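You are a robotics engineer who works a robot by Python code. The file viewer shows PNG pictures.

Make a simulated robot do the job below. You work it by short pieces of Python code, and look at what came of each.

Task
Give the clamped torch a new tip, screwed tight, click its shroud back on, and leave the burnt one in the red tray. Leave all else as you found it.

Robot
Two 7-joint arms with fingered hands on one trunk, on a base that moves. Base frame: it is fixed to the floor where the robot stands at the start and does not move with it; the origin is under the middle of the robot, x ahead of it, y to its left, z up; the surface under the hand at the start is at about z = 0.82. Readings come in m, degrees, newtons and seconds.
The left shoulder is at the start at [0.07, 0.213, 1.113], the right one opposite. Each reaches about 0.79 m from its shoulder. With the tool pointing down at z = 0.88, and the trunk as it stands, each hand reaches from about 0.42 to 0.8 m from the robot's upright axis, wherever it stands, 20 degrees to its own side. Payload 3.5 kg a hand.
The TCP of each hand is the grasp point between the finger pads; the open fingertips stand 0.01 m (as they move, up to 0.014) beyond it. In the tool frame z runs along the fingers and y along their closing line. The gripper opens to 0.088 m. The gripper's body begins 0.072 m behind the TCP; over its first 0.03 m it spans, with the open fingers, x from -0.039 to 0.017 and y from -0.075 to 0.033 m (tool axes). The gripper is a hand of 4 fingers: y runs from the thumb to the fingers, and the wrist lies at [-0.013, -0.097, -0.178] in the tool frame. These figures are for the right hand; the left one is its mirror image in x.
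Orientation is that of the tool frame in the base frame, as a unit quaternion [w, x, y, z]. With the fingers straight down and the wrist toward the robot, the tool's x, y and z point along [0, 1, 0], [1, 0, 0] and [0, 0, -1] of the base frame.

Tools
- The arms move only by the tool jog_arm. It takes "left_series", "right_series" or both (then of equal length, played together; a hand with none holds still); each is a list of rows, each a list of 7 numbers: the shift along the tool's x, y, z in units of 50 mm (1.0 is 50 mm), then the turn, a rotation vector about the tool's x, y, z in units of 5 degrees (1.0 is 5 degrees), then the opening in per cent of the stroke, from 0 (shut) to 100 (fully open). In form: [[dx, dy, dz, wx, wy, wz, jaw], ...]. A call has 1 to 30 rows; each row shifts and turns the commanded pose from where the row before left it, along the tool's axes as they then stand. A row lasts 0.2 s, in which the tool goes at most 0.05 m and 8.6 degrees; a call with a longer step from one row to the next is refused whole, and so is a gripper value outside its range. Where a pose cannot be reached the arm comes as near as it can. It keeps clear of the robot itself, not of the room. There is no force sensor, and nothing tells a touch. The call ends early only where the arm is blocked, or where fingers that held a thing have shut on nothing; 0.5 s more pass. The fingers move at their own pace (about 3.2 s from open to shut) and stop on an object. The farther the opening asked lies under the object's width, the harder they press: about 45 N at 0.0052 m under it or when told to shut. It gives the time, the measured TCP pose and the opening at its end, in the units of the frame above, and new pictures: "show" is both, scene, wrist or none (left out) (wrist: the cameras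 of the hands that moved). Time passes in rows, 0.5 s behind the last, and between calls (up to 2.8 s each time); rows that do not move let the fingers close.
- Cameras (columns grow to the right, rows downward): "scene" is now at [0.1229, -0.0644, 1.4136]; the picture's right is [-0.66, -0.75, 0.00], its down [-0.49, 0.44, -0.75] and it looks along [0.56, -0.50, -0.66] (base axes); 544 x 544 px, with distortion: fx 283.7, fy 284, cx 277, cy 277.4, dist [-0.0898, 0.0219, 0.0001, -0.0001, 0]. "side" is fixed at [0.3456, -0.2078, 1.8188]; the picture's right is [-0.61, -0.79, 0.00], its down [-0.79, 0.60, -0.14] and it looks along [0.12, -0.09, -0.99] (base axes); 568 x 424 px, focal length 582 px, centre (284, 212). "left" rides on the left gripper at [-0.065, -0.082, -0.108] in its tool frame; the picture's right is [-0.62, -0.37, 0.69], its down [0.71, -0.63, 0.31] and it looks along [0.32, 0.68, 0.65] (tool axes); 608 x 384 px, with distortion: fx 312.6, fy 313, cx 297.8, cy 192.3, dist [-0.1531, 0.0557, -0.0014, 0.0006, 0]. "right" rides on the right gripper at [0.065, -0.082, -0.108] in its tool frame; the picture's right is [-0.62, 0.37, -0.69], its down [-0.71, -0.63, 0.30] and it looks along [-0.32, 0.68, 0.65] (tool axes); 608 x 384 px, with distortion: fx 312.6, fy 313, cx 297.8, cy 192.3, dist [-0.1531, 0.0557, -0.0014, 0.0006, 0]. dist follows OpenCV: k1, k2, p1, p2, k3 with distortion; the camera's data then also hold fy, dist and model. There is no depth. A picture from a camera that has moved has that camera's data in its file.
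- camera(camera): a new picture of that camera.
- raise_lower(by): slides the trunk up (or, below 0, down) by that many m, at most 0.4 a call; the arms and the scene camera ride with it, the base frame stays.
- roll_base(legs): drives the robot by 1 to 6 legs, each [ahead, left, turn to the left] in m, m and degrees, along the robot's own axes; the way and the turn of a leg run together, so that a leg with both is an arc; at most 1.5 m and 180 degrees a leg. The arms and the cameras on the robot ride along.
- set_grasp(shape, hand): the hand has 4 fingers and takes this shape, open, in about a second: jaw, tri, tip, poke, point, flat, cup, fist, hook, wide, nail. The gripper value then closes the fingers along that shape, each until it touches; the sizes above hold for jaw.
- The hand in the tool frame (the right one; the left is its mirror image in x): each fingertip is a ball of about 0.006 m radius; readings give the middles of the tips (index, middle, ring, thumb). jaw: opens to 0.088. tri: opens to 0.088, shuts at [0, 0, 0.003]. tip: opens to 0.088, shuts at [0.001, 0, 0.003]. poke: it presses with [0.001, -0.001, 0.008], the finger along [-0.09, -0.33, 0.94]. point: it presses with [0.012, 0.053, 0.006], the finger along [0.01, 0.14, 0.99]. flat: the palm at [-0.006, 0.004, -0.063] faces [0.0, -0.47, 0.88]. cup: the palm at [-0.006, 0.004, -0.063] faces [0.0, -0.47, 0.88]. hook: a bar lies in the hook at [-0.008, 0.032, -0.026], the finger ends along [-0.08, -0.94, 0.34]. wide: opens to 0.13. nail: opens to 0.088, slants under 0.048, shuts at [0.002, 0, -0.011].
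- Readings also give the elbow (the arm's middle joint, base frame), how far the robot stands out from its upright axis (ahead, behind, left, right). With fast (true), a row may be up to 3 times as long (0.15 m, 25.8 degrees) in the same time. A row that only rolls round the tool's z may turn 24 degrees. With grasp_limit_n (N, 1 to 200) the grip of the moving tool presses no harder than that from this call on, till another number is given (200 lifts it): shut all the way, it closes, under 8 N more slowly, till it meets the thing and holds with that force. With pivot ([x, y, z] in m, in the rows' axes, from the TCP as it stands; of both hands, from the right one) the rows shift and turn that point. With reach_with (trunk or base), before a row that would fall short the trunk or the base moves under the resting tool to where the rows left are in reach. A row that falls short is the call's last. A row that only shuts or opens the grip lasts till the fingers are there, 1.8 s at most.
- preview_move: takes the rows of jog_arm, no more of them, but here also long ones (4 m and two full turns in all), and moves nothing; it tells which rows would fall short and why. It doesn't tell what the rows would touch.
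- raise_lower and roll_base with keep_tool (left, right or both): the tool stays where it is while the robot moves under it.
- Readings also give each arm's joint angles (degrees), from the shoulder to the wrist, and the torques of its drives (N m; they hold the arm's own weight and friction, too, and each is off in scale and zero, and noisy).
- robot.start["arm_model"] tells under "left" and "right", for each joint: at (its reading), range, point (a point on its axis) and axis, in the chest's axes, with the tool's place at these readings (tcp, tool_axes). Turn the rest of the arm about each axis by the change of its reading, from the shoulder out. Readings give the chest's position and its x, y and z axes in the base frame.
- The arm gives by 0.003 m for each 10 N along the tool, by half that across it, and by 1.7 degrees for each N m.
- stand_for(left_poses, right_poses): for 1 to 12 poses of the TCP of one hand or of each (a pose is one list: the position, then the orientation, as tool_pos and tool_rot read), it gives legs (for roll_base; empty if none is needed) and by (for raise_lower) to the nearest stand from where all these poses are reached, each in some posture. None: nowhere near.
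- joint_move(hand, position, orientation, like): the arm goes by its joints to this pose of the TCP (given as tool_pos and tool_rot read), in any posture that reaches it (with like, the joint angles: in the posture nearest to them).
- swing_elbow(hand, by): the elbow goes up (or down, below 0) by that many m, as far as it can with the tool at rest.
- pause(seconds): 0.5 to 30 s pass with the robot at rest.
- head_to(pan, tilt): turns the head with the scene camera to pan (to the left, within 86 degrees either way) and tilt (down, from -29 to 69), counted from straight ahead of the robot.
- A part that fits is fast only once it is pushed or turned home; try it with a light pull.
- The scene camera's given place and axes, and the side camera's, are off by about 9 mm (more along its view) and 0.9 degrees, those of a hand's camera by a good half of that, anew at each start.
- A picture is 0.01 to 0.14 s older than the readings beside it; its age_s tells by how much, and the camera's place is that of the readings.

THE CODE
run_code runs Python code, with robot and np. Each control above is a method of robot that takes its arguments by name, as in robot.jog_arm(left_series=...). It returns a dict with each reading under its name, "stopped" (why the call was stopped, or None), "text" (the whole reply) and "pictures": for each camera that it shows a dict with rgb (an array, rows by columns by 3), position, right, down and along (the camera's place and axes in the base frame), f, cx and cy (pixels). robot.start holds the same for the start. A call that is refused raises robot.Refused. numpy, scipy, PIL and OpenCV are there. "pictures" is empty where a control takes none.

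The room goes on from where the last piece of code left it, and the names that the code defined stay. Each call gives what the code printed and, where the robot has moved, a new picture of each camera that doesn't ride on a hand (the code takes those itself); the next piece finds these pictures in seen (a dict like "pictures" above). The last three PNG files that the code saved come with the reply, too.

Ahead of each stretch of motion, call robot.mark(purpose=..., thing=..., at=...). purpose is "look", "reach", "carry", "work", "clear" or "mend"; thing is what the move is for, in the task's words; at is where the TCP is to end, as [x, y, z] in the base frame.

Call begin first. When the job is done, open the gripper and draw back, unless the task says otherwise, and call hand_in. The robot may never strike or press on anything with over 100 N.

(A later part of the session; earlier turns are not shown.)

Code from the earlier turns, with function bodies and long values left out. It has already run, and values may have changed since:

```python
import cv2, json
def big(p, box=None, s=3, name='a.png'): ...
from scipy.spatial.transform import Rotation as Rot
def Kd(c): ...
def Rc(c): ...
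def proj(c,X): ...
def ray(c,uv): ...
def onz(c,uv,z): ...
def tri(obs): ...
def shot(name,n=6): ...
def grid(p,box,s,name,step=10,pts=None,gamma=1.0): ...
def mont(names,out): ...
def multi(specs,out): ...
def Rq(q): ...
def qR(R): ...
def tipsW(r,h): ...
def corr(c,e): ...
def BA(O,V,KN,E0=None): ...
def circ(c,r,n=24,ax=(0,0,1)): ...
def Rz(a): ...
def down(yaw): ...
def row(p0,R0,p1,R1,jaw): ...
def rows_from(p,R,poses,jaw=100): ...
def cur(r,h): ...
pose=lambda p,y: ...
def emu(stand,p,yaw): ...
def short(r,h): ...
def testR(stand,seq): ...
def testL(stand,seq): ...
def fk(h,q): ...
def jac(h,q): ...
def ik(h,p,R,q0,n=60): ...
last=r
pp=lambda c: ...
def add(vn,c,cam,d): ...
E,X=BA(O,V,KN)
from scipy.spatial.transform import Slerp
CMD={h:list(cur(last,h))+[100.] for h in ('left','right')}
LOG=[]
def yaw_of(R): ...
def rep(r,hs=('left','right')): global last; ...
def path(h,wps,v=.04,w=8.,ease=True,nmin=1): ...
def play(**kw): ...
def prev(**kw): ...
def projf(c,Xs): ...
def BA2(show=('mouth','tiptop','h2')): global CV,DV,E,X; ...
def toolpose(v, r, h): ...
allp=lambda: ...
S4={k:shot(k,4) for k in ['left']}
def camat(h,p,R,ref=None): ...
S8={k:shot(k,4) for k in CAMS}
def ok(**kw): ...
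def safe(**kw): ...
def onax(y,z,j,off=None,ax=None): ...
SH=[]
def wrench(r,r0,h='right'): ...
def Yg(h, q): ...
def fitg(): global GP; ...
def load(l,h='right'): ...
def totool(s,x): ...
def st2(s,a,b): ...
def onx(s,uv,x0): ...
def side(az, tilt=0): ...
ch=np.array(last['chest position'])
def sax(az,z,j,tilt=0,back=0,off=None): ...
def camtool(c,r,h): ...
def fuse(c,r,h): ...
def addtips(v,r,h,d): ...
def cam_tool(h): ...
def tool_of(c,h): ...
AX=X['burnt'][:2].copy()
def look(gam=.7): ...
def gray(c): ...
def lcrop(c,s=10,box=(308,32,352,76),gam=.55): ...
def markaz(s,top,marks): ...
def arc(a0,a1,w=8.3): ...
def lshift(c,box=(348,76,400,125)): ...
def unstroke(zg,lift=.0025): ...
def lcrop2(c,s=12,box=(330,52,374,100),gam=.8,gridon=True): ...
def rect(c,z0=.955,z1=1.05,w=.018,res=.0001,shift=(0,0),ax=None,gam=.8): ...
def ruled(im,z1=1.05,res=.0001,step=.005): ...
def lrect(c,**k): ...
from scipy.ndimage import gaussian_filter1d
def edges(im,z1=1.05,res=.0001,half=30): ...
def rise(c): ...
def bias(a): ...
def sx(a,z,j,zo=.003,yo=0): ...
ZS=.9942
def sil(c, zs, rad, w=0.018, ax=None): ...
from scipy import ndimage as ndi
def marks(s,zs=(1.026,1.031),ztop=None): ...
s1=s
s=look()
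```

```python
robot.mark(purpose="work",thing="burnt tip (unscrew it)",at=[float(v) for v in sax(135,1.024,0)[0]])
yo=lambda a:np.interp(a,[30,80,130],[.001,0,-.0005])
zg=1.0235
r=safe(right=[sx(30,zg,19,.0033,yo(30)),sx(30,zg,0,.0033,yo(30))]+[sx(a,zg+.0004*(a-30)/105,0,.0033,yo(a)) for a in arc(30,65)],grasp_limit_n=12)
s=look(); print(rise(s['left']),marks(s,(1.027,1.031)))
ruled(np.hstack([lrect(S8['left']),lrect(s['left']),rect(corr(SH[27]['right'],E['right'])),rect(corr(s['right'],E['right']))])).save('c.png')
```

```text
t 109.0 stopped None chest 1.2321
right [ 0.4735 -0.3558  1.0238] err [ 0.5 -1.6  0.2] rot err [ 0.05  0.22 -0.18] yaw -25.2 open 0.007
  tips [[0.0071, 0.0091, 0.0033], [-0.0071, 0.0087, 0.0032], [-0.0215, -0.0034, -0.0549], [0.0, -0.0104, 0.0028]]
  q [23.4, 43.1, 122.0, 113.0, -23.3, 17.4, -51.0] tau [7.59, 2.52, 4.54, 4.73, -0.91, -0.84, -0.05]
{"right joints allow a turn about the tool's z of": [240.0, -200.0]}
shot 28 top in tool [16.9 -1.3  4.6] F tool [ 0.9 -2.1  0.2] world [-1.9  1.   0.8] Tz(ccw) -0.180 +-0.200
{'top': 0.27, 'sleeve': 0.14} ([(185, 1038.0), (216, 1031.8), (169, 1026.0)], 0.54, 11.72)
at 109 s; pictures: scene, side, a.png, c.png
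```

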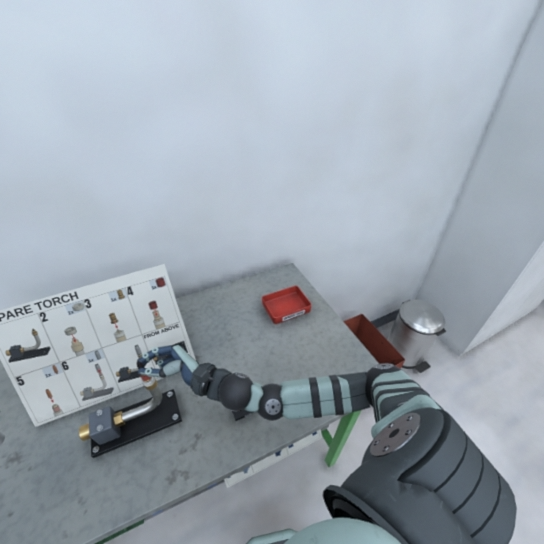

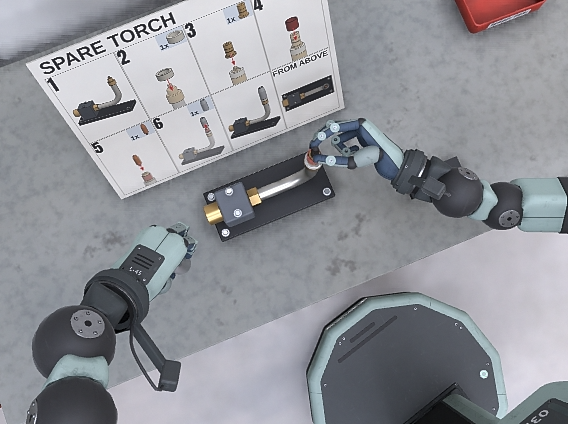

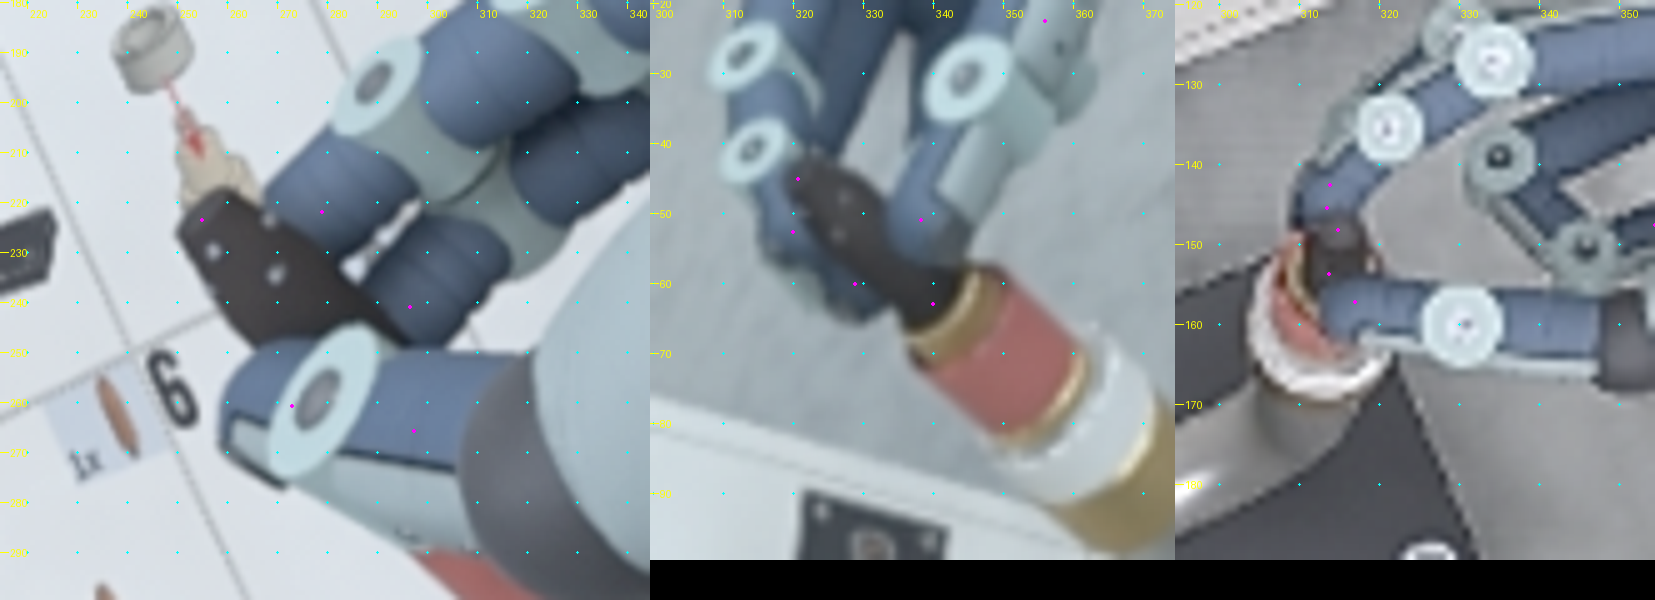

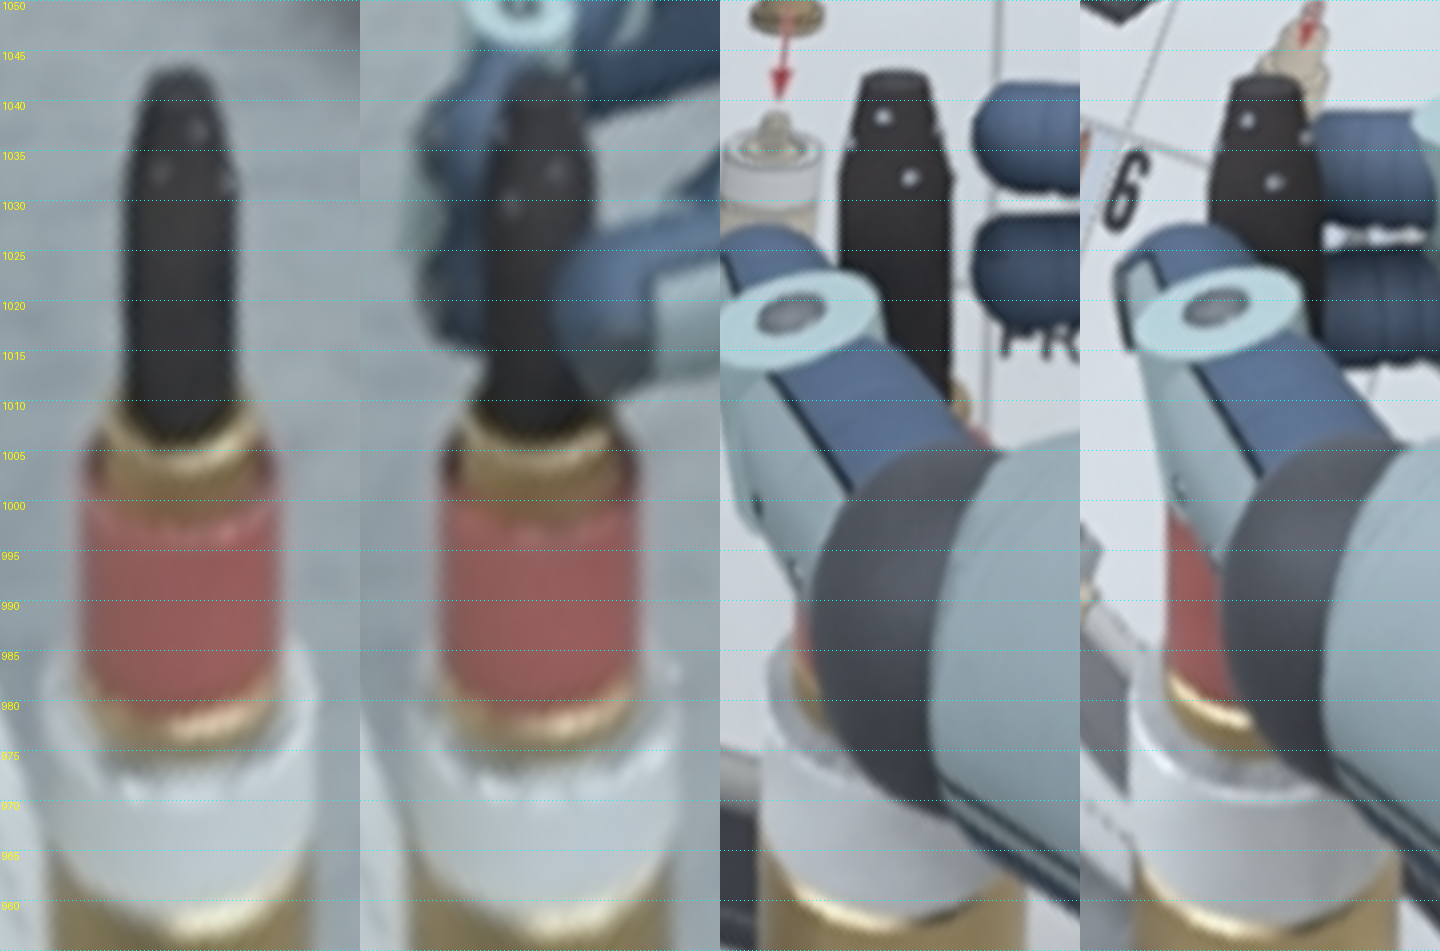

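```python
r=safe(right=[sx(a,zg+.0004*(a-30)/105,0,.0036,yo(a)) for a in arc(65,135)])
s=look(); print(rise(s['left']),marks(s,(1.027,1.031))); s1=s
r=safe(right=[sx(135,zg+.0004,21,.0036)]+[sx(a,zg+.0004,21,.003,yo(a)) for a in arc(135,80)])
s=look(); hi=shot('left',12); print(rise(hi),marks(s,(1.024,1.03)))
ruled(np.hstack([lrect(S8['left']),lrect(hi),rect(corr(SH[16]['right'],E['right'])),rect(corr(s1['right'],E['right'])),rect(corr(SH[18]['right'],E['right']))])).save('c.png')
```

```text
t 111.4 stopped None chest 1.2319
right [ 0.4769 -0.355   1.0231] err [ 0.2 -2.2 -0.8] rot err [-0.1   0.39 -0.15] yaw 44.8 open 0.0067
  tips [[0.0077, 0.0089, 0.0035], [-0.0071, 0.0087, 0.0032], [-0.0215, -0.0034, -0.0549], [0.0008, -0.0101, 0.003]]
  q [69.4, 25.0, 90.8, 42.7, 19.5, -79.3, -39.0] tau [13.63, -0.11, 3.5, 1.02, -0.6, -0.49, -0.07]
{"right joints allow a turn about the tool's z of": [80.0, -10.0]}
shot 29 top in tool [17.4  0.9  4.3] F tool [-2.6  0.1  1.1] world [-0.7  0.8 -2.6] Tz(ccw) 0.429 +-0.391
{'top': 0.44, 'sleeve': 0.35} ([(255, 1037.6), (284, 1031.4), (228, 1026.0)], -1.27, 11.64)
t 114.5 stopped None chest 1.2331
right [ 0.4724 -0.3553  1.0244] err [-1.7 -1.   0.5] rot err [-0.28  0.08  0.08] yaw -9.9 open 0.0189
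  tips [[0.0077, 0.0147, 0.0035], [-0.0065, 0.0151, 0.0027], [-0.0212, -0.0064, -0.0471], [-0.0002, -0.016, 0.0025]]
  q [29.8, 47.8, 122.9, 105.9, -7.8, 0.4, -39.8] tau [9.07, 3.67, 5.46, 3.22, -1.07, -0.57, -0.02]
{"right joints allow a turn about the tool's z of": [140.0, -210.0]}
shot 30 top in tool [16.8  0.3  5. ] F tool [-0.3  1.9  1.2] world [ 2.1  0.9 -0.3] Tz(ccw) 0.447 +-0.201
{'top': 0.38, 'sleeve': 0.34} ([(250, 1038.9), (201, 1035.1)], 0.69, 11.73)
at 114 s; pictures: scene, side, a.png, c.png
```

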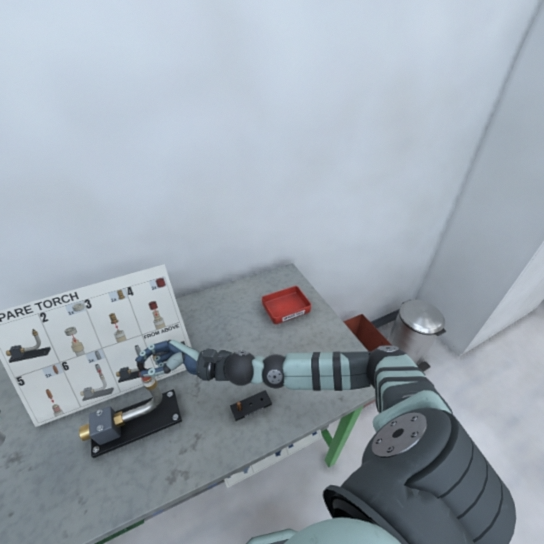

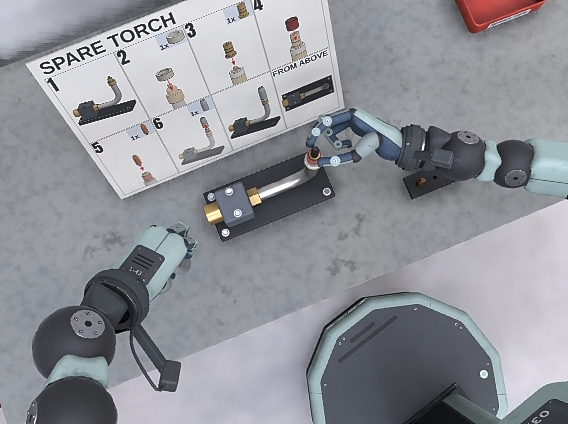

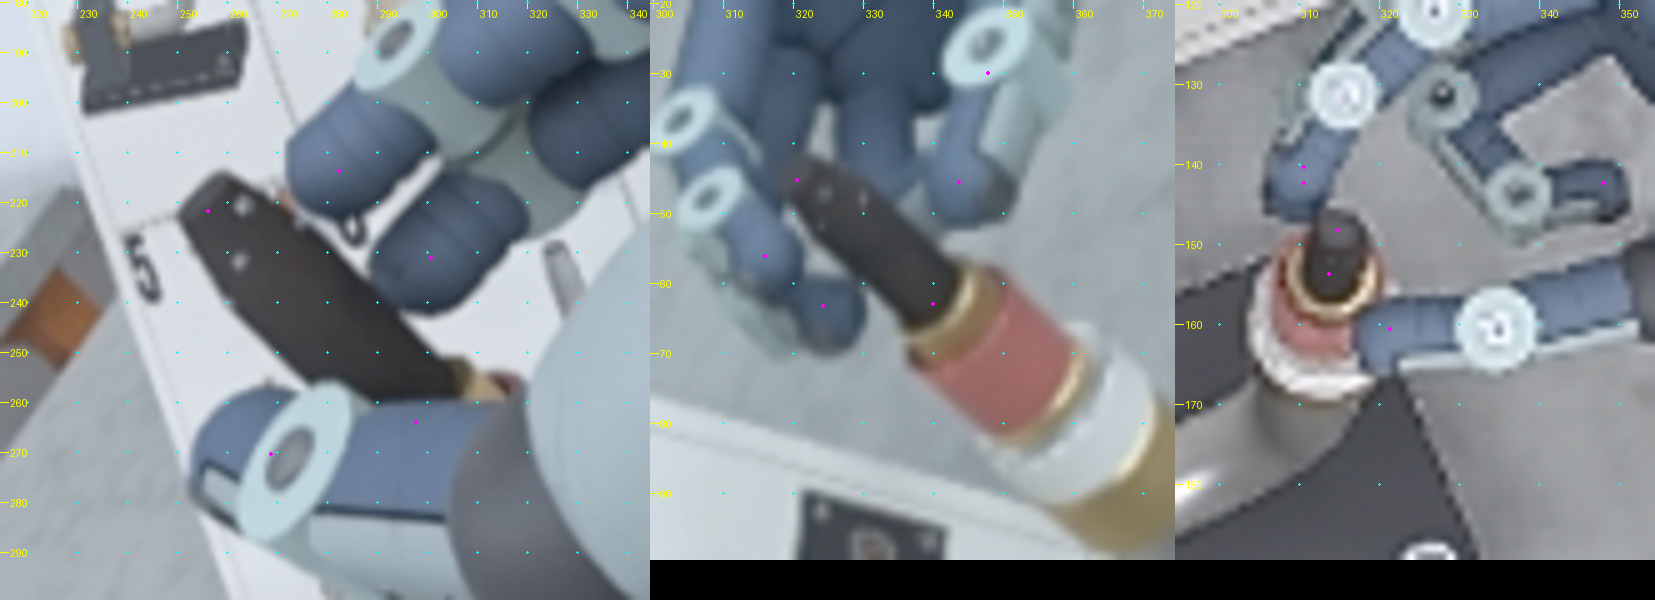

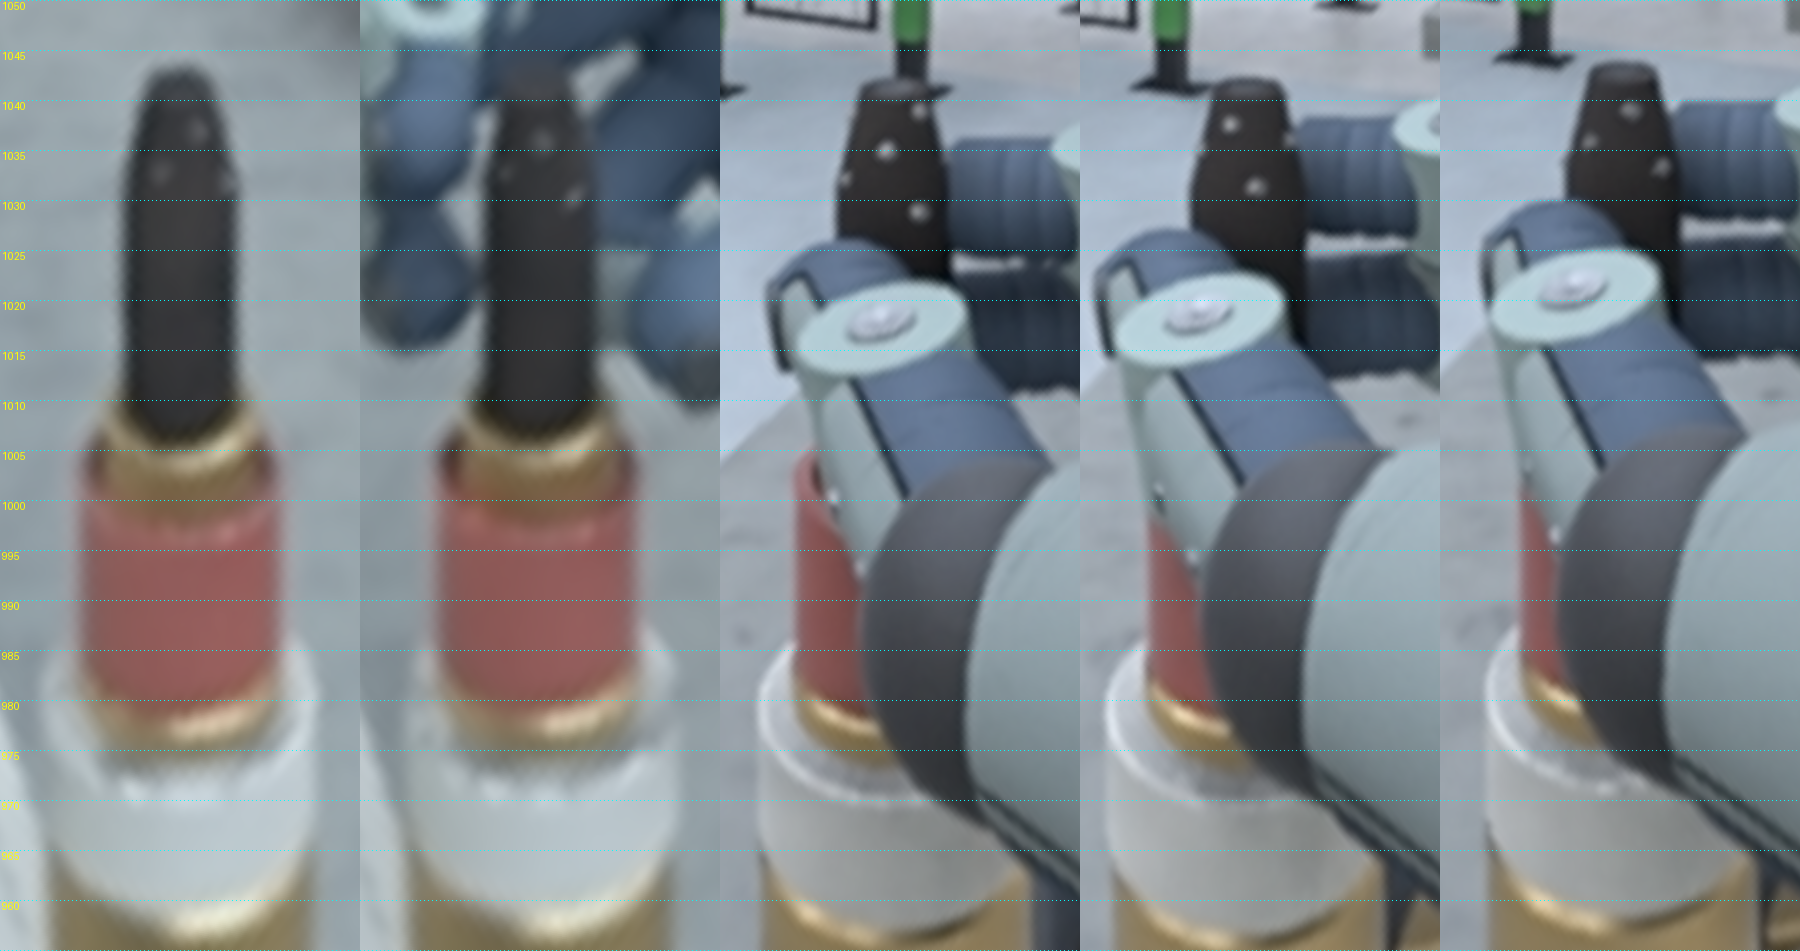

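```python
# table height by plane sweep
def ortho(c,xr,yr,z,res=.001):
    xs=np.arange(*xr,res);ys=np.arange(*yr,res);G=np.stack(np.meshgrid(xs,ys,indexing='ij'),-1).reshape(-1,2)
    uv=projf(c,np.c_[G,np.full(len(G),z)]).reshape(len(xs),len(ys),2).astype(np.float32)
    return cv2.remap(gray(c),uv[...,0],uv[...,1],cv2.INTER_CUBIC)
def hp(a): return ndi.gaussian_filter(a,1.5)-ndi.gaussian_filter(a,10)
for a,b in [('left8','right9'),('left8','right'),('left1','right'),('left8','side')]:
    zs=np.arange(.81,.835,.0005); xr,yr=((.36,.41),(-.39,-.30)) if b!='right9' else ((.43,.50),(-.50,-.43))
    sc=[np.corrcoef(hp(ortho(CV[a],xr,yr,z)).ravel(),hp(ortho(CV[b],xr,yr,z)).ravel())[0,1] for z in zs]; print(a,b,zs[np.argmax(sc)],max(sc))
def sideL(az):
    a=np.radians(az); z=np.array([np.cos(a),np.sin(a),0]); y=np.array([-np.sin(a),np.cos(a),0]); return np.c_[np.cross(y,z),y,z]
def lax(az,z,j,zo=.003,yo=0): R=sideL(az); return (np.r_[AX,z]-R@[0,yo,zo],R,j)
SP=np.array([.50,-.035])
for az in (-75,-90,-100):
    print(az,ok(left=[(np.r_[SP,.95],down(-50),0),(np.r_[SP,.858],down(-50),0),(np.r_[SP,.97],down(-50),50),lax(az,1.02,40,zo=.12),lax(az,.992,40,zo=.04),lax(az,.992,40)]))
    print(np.round(ik('left',lax(az,.992,0)[0]-ch,sideL(az),[60,45,70,100,-35,0,-25],150)[0]))
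# the shroud in the left hand
ct=cam_tool('left'); ct['rgb']=hi['rgb']
def shroud_pts(top,ax):
    ax=np.array(ax)/np.linalg.norm(ax); return np.vstack([circ(top,.0096,32,ax),circ(top,.0077,32,ax),circ(top+ax*.02,.013,32,ax),circ(top+ax*.0645,.013,32,ax)])
top=np.array([.001,-.0025,-.0275]); ax=np.array([0,.01,1.])
c4=dict(ct,rgb=S4['left']['rgb'])
multi([(ct,(230,200,390,310),6,dict(pts=proj(ct,shroud_pts(top,ax)))),(c4,(230,200,390,310),6,dict(pts=proj(ct,shroud_pts(np.array([.0003,.0005,-.0283]),[0,0,1]))))],'a.png')
```

```text
left8 right9 0.819499999999999 0.7625413937326923
left8 right 0.8189999999999991 0.9838491819474753
left1 right 0.8189999999999991 0.9856763722028156
left8 side 0.819499999999999 0.9760515085427912
-75 (True, 'every row is in reach')
[ 58.  30.  73.  96. -45.  20. -33.]
-90 (True, 'every row is in reach')
[ 65.  31.  68.  88. -37.   2. -20.]
-100 (True, 'every row is in reach')
[ 67.  30.  67.  81. -33. -12. -15.]
at 114 s; pictures: scene, side, a.png
```

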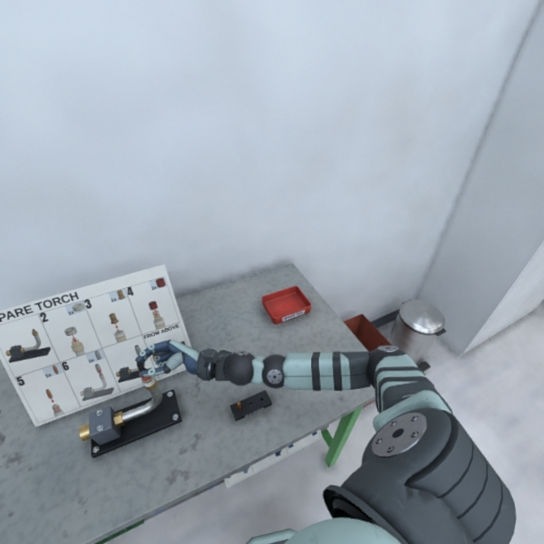

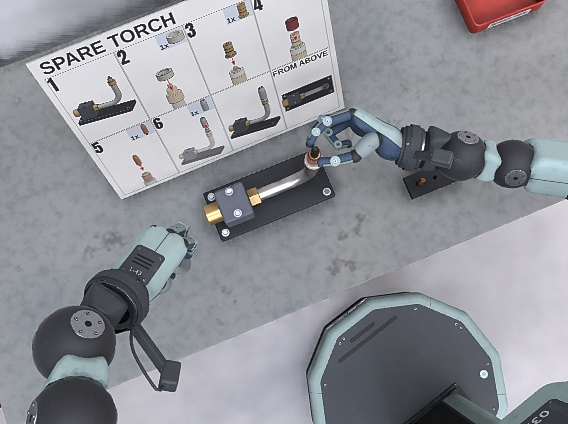

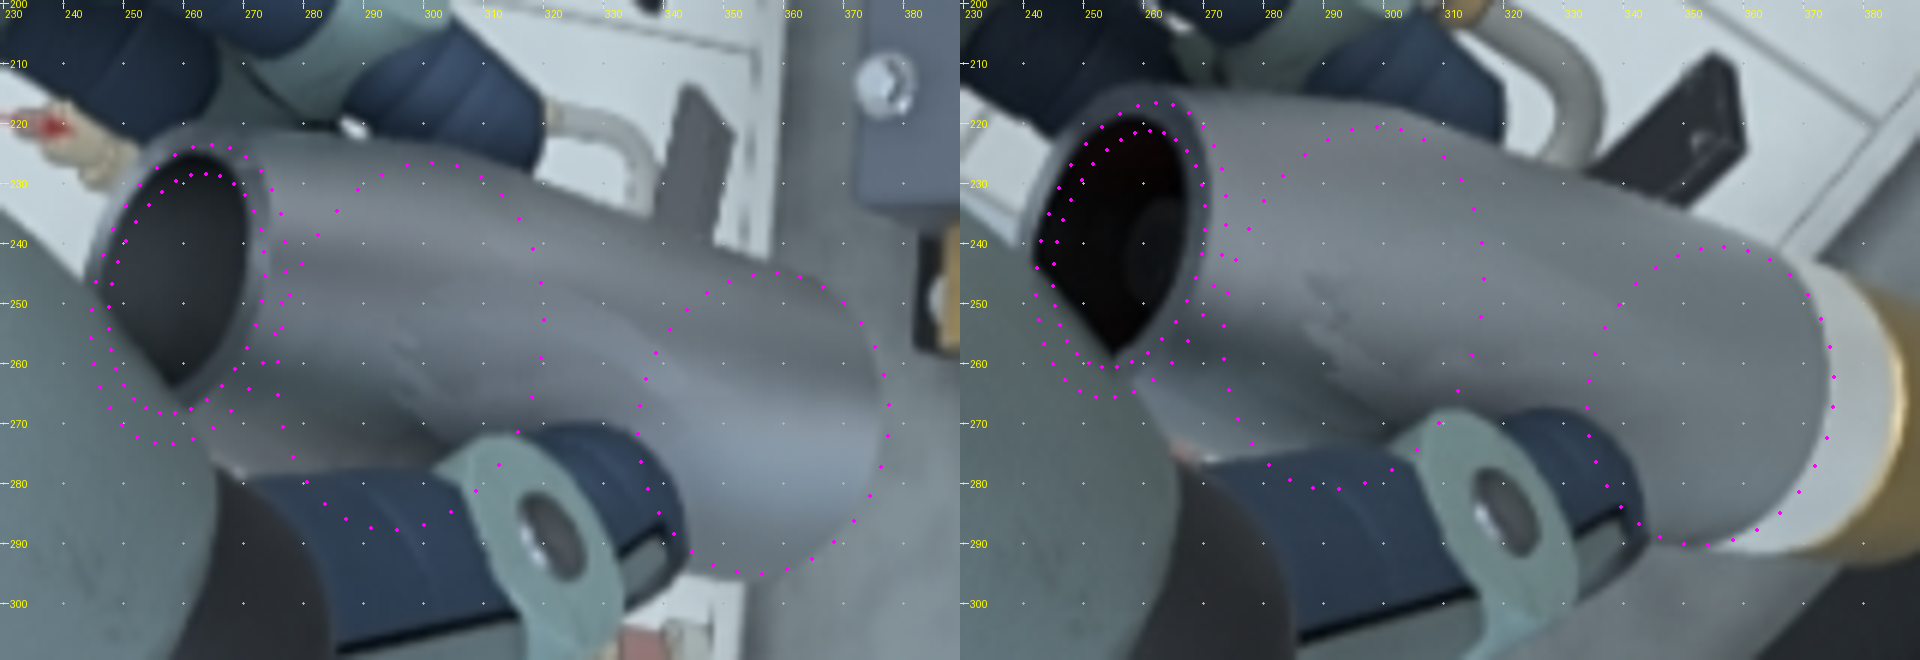

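```python
pm=np.mean([l['left_tool_pos'] for l in LOG[8:]],0); print(pm,CMD['left'][0]); CMD['left'][0]=pm
Rmn=Rot.from_matrix([Rq(l['left_tool_rot']) for l in LOG[8:]]).mean().as_matrix(); CMD['left'][1]=Rmn
YS=-35
robot.mark(purpose="carry",thing="shroud (stand it on the table to free the hand)",at=[float(SP[0]),float(SP[1]),.855])
pl=path('left',[(np.r_[SP+[-.003,-.006],.94],down(YS),0),(np.r_[SP,.868],down(YS),0)],v=.03)+[(np.r_[SP,z],down(YS),0) for z in (.862,.858,.856,.855)]
r=safe(left=pl)
print(load(r,'left'))
s=fuse(shot('left',3),r,'left'); c=corr(s,E['left']); SD0=s
grid(c,(220,180,420,330),6,'a.png',pts=proj(c,circ(np.r_[(s['tool'][0]+s['tool'][1]@[.001,-.002,0])[:2],.8192],.013)))
```

```text
[ 0.45378889 -0.11764444  1.11013611] [ 0.455 -0.12   1.11 ]
t 117.4 stopped None chest 1.2333
left [ 0.5    -0.0339  0.8581] err [0.  1.1 3.1] rot err [ 0.21 -0.41 -0.13] yaw -35.1 open 0.0213
  tips [[-0.007, 0.0152, 0.0026], [0.0077, 0.0166, 0.0029], [0.0212, -0.0026, -0.0544], [-0.0007, -0.0171, 0.0021]]
  q [102.7, 40.8, 27.8, 85.1, 0.2, -4.2, -73.8] tau [13.28, -1.57, 3.46, -1.36, -0.65, 0.14, -0.02]
{"left joints allow a turn about the tool's z of": [80.0, -130.0]}
F tool [0.1 0.2 3.3] world [ 0.3 -0.1 -3.3] Tz(ccw) -0.037 +-0.039
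at 117 s; pictures: scene, side, a.png
```

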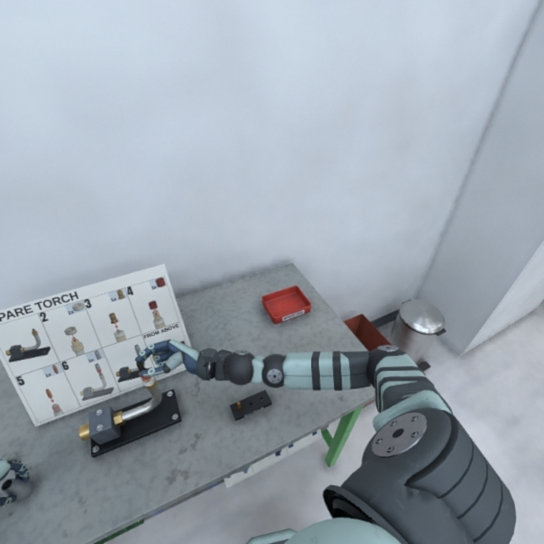

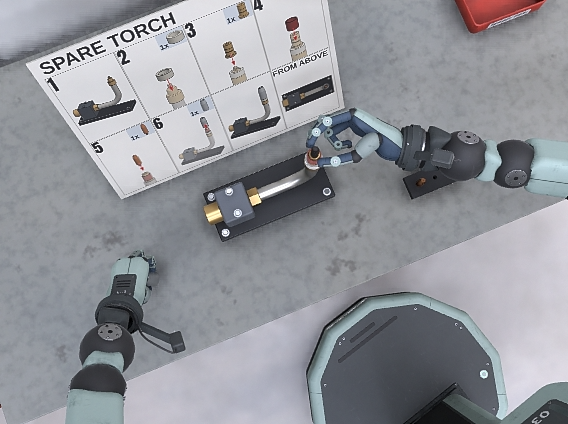

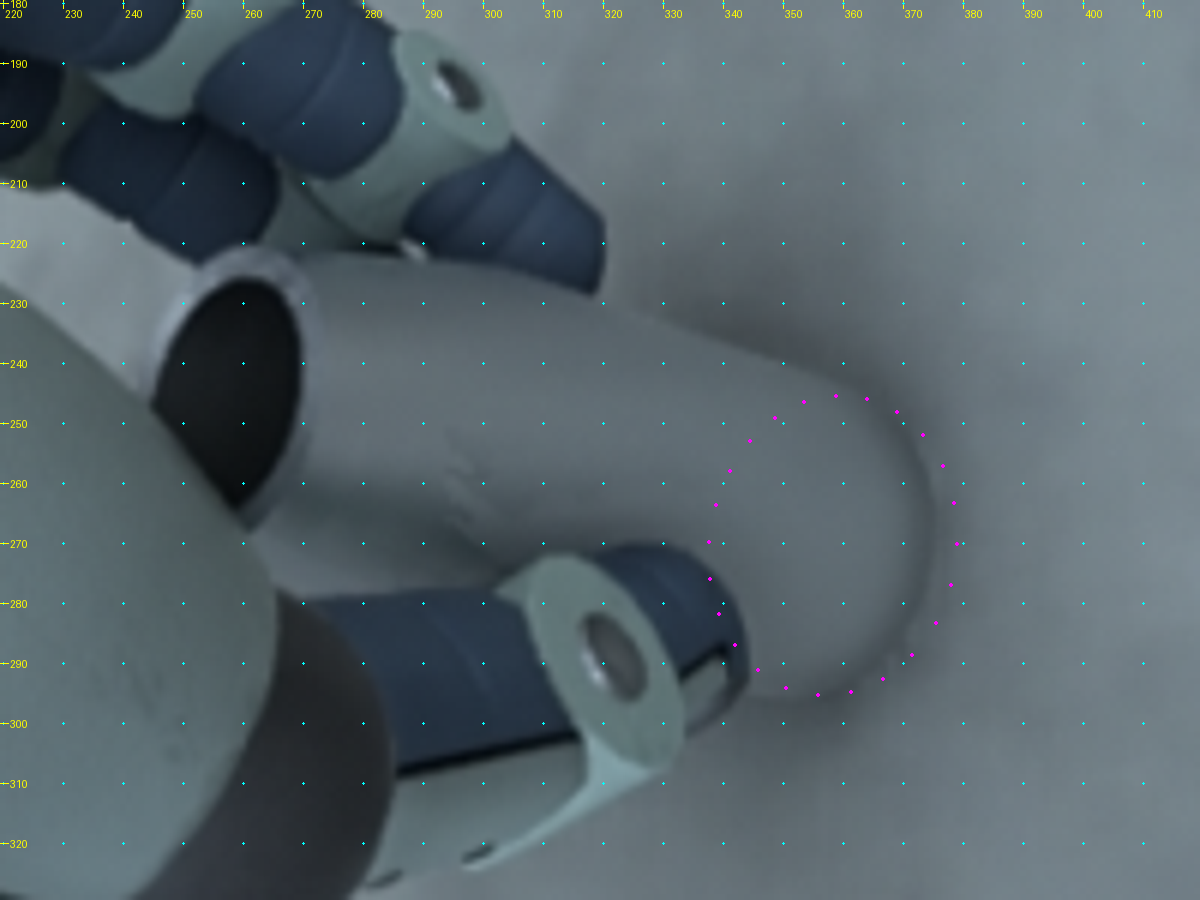

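```python
robot.mark(purpose="clear",thing="shroud",at=[float(SP[0]),float(SP[1]),.93])
r=safe(left=[(np.r_[SP,.8565],down(YS),0),(np.r_[SP,.8565],down(YS),48)])
SD1=fuse(shot('left',3),r,'left'); SDcmd=[np.copy(x) for x in CMD['left']]
r=safe(left=path('left',[(np.r_[SP,.935],down(YS),60)],v=.025))
robot.mark(purpose="reach",thing="torch's tip holder (hold it against turning)",at=[float(v) for v in lax(-90,.993,0)[0]])
r=robot.set_grasp(shape='tip',hand='left'); CMD['left'][2]=100
e=lax(-90,.9935,36,zo=.03)
pl=path('left',[(lax(-90,1.005,0,zo=.09)[0],e[1],42),e],v=.03,w=8.4)
r=safe(left=pl)
def look2(gam=.7,name='a.png'):
    s={k:shot(k,4) for k in ('left','right','side')}
    for h in('left','right'): s[h]=fuse(s[h],last,h)
    c=corr(s['right'],E['right']);c2=corr(s['left'],E['left']); cs=dict(CV['side'],rgb=s['side']['rgb'])
    pts=[[np.r_[AX,z] for z in (1.009,1.041)]]
    for h in('left','right'):
        pf,Rf=s[h]['tool']; pts.append(np.array(last[h+'_fingertips'])@Rf.T+pf); print(h,'top in tool',np.round(Rf.T@(X['burnt']-pf)*1000,1),load(last,h))
    pts=np.vstack(pts)
    multi([(c,(215,180,345,320),5,dict(pts=proj(c,pts),gamma=gam)),(c2,(250,160,400,310),5,dict(pts=proj(c2,pts),gamma=gam)),(cs,(275,120,355,200),6,dict(pts=proj(cs,pts),gamma=gam))],name)
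    s['r']=last; s['cmd']=[np.copy(x) for x in CMD['right']]; SH.append(s); print('shot',len(SH)-1); return s
s=look2()
cl=corr(s['left'],E['left']); print(sil(cl,(.988,.998),10.2))
ruled(np.hstack([rect(cl),rect(corr(s['right'],E['right']))])).save('c.png')
```

```text
t 119.1 stopped None chest 1.2317
left [ 0.5    -0.0348  0.8571] err [0.  0.2 0.6] rot err [ 0.26 -0.25 -0.23] yaw -35.2 open 0.0422
  tips [[-0.0073, 0.0268, 0.0028], [0.0086, 0.0267, 0.0027], [0.0209, -0.006, -0.0473], [0.0003, -0.0285, 0.0011]]
  q [102.9, 40.9, 27.7, 85.3, 0.3, -4.3, -73.8] tau [14.52, -1.76, 4.19, -2.05, -0.95, 0.16, 0.04]
{"left joints allow a turn about the tool's z of": [80.0, -130.0]}
t 120.3 stopped None chest 1.2333
left [ 0.5005 -0.0342  0.9366] err [0.5 0.8 1.6] rot err [ 0.26 -0.25 -0.23] yaw -35.2 open 0.0519
  tips [[-0.0065, 0.0318, 0.0026], [0.0082, 0.0318, 0.0032], [0.0209, -0.006, -0.0473], [-0.0003, -0.033, 0.0019]]
  q [117.1, 44.1, 26.9, 93.5, 9.0, -7.0, -72.2] tau [13.59, -4.14, 4.64, -2.36, -0.9, 0.11, 0.08]
{"left joints allow a turn about the tool's z of": [100.0, -140.0]}
t 124.9 stopped None chest 1.2316
left [ 0.4734 -0.3203  0.9941] err [-1.2  1.2  0.6] rot err [ 0.29 -0.06 -0.29] yaw -0.3 open 0.0298
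  tips [[-0.0004, 0.0194, 0.0036], [0.0083, -0.0028, -0.0396], [0.0209, -0.006, -0.0473], [0.0005, -0.0206, 0.0027]]
  q [68.8, 34.9, 62.5, 90.9, -40.0, 0.8, -18.1] tau [13.51, 1.13, 5.43, 1.28, -1.35, -0.08, -0.04]
{"left joints allow a turn about the tool's z of": [50.0, -160.0]}
left top in tool [-47.7   1.   31.5] F tool [ 1.   0.  -0.2] world [ 0.   0.2 -1. ] Tz(ccw) -0.025 +-0.175
right top in tool [17.3  1.   4.2] F tool [-0.2 -0.9 -1.2] world [-1.1 -1.  -0.2] Tz(ccw) 0.068 +-0.201
shot 31
(-0.9, 20.48)
at 125 s; pictures: scene, side, a.png, c.png
```

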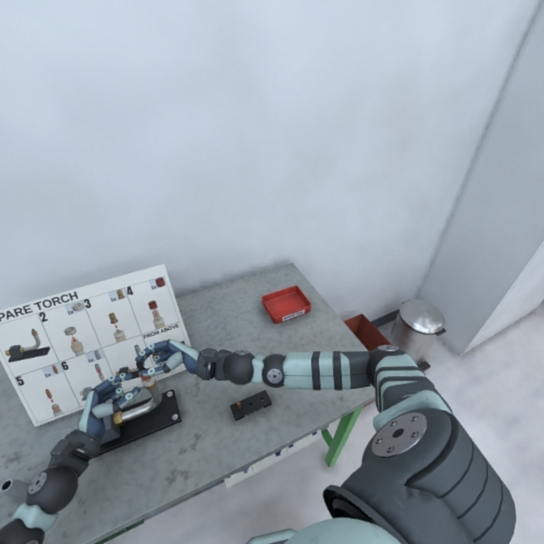

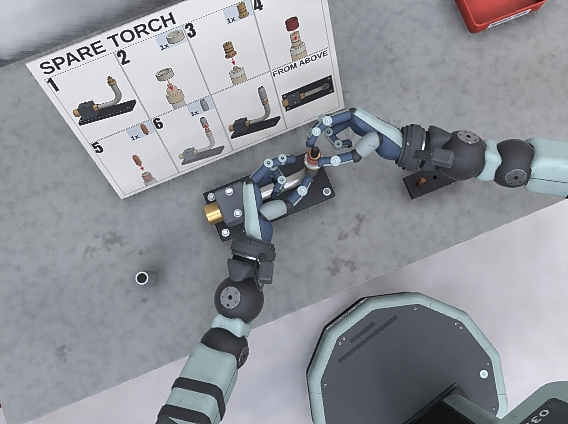

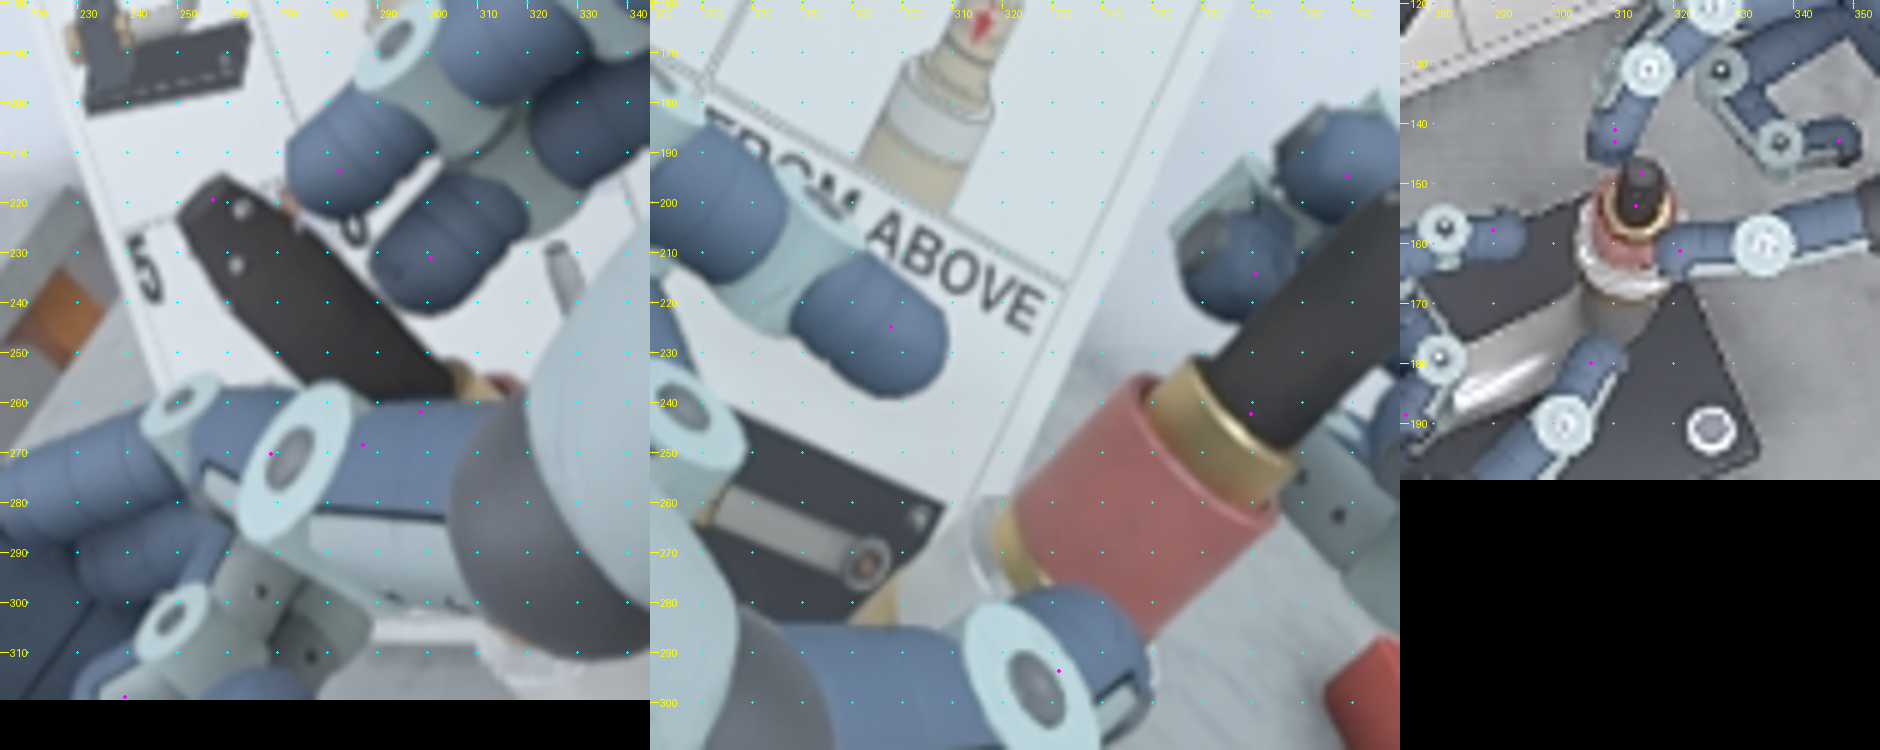

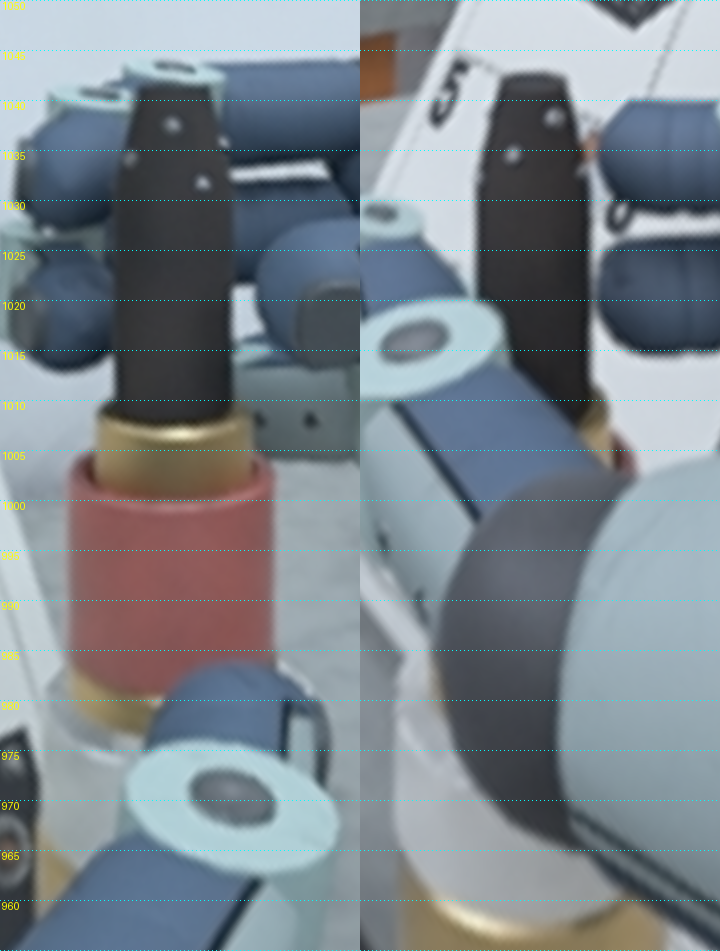

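```python
CMD['left'][0]=CMD['left'][0]+[-.0015,.0011,0]
CMD['left'][1]=Slerp([0,1],Rot.from_matrix([CMD['left'][1],s['left']['tool'][1]]))(.7).as_matrix()
ZL=.987
r=safe(left=[lax(-90,z,j,zo=zo) for z,j,zo in [(.992,36,.026),(.9895,35,.018),(.9875,33,.01),(ZL,32,.005),(ZL,30,.0025),(ZL,30,.0025)]])
s=look2()
cl=corr(s['left'],E['left']); print(sil(cl,(1.011,1.014),5.9),sil(cl,(.997,1.001),10.2))
ruled(np.hstack([rect(cl),rect(corr(s['right'],E['right']))])).save('c.png')
print(ok(right=[sx(a,1.0245,21) for a in range(80,20,-5)]));print(ok(right=[sx(a,1.0245,21) for a in range(80,140,5)]))
```

```text
t 126.4 stopped None chest 1.2316
left [ 0.4754 -0.3495  0.986 ] err [ 0.8 -0.5 -1. ] rot err [ 0.29  0.06 -0.29] yaw -0.3 open 0.0268
  tips [[-0.0004, 0.0194, 0.0036], [0.0076, -0.0033, -0.04], [0.0209, -0.006, -0.0473], [0.0, -0.0202, 0.0018]]
  q [67.5, 30.0, 63.1, 87.8, -40.1, 2.9, -18.3] tau [14.19, -0.13, 5.63, 0.75, -1.37, -0.08, 0.04]
{"left joints allow a turn about the tool's z of": [50.0, -150.0]}
left top in tool [-54.9  -0.5   2.5] F tool [1.  2.1 1.1] world [ 2.1 -1.1 -1. ] Tz(ccw) -0.259 +-0.171
right top in tool [17.4  0.7  4.6] F tool [-0.2 -0.1 -0.4] world [-0.1 -0.4 -0.2] Tz(ccw) 0.117 +-0.201
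shot 32
(-0.89, 11.88) (-1.17, 20.68)
(True, 'every row is in reach')
(True, 'every row is in reach')
at 126 s; pictures: scene, side, a.png, c.png
```

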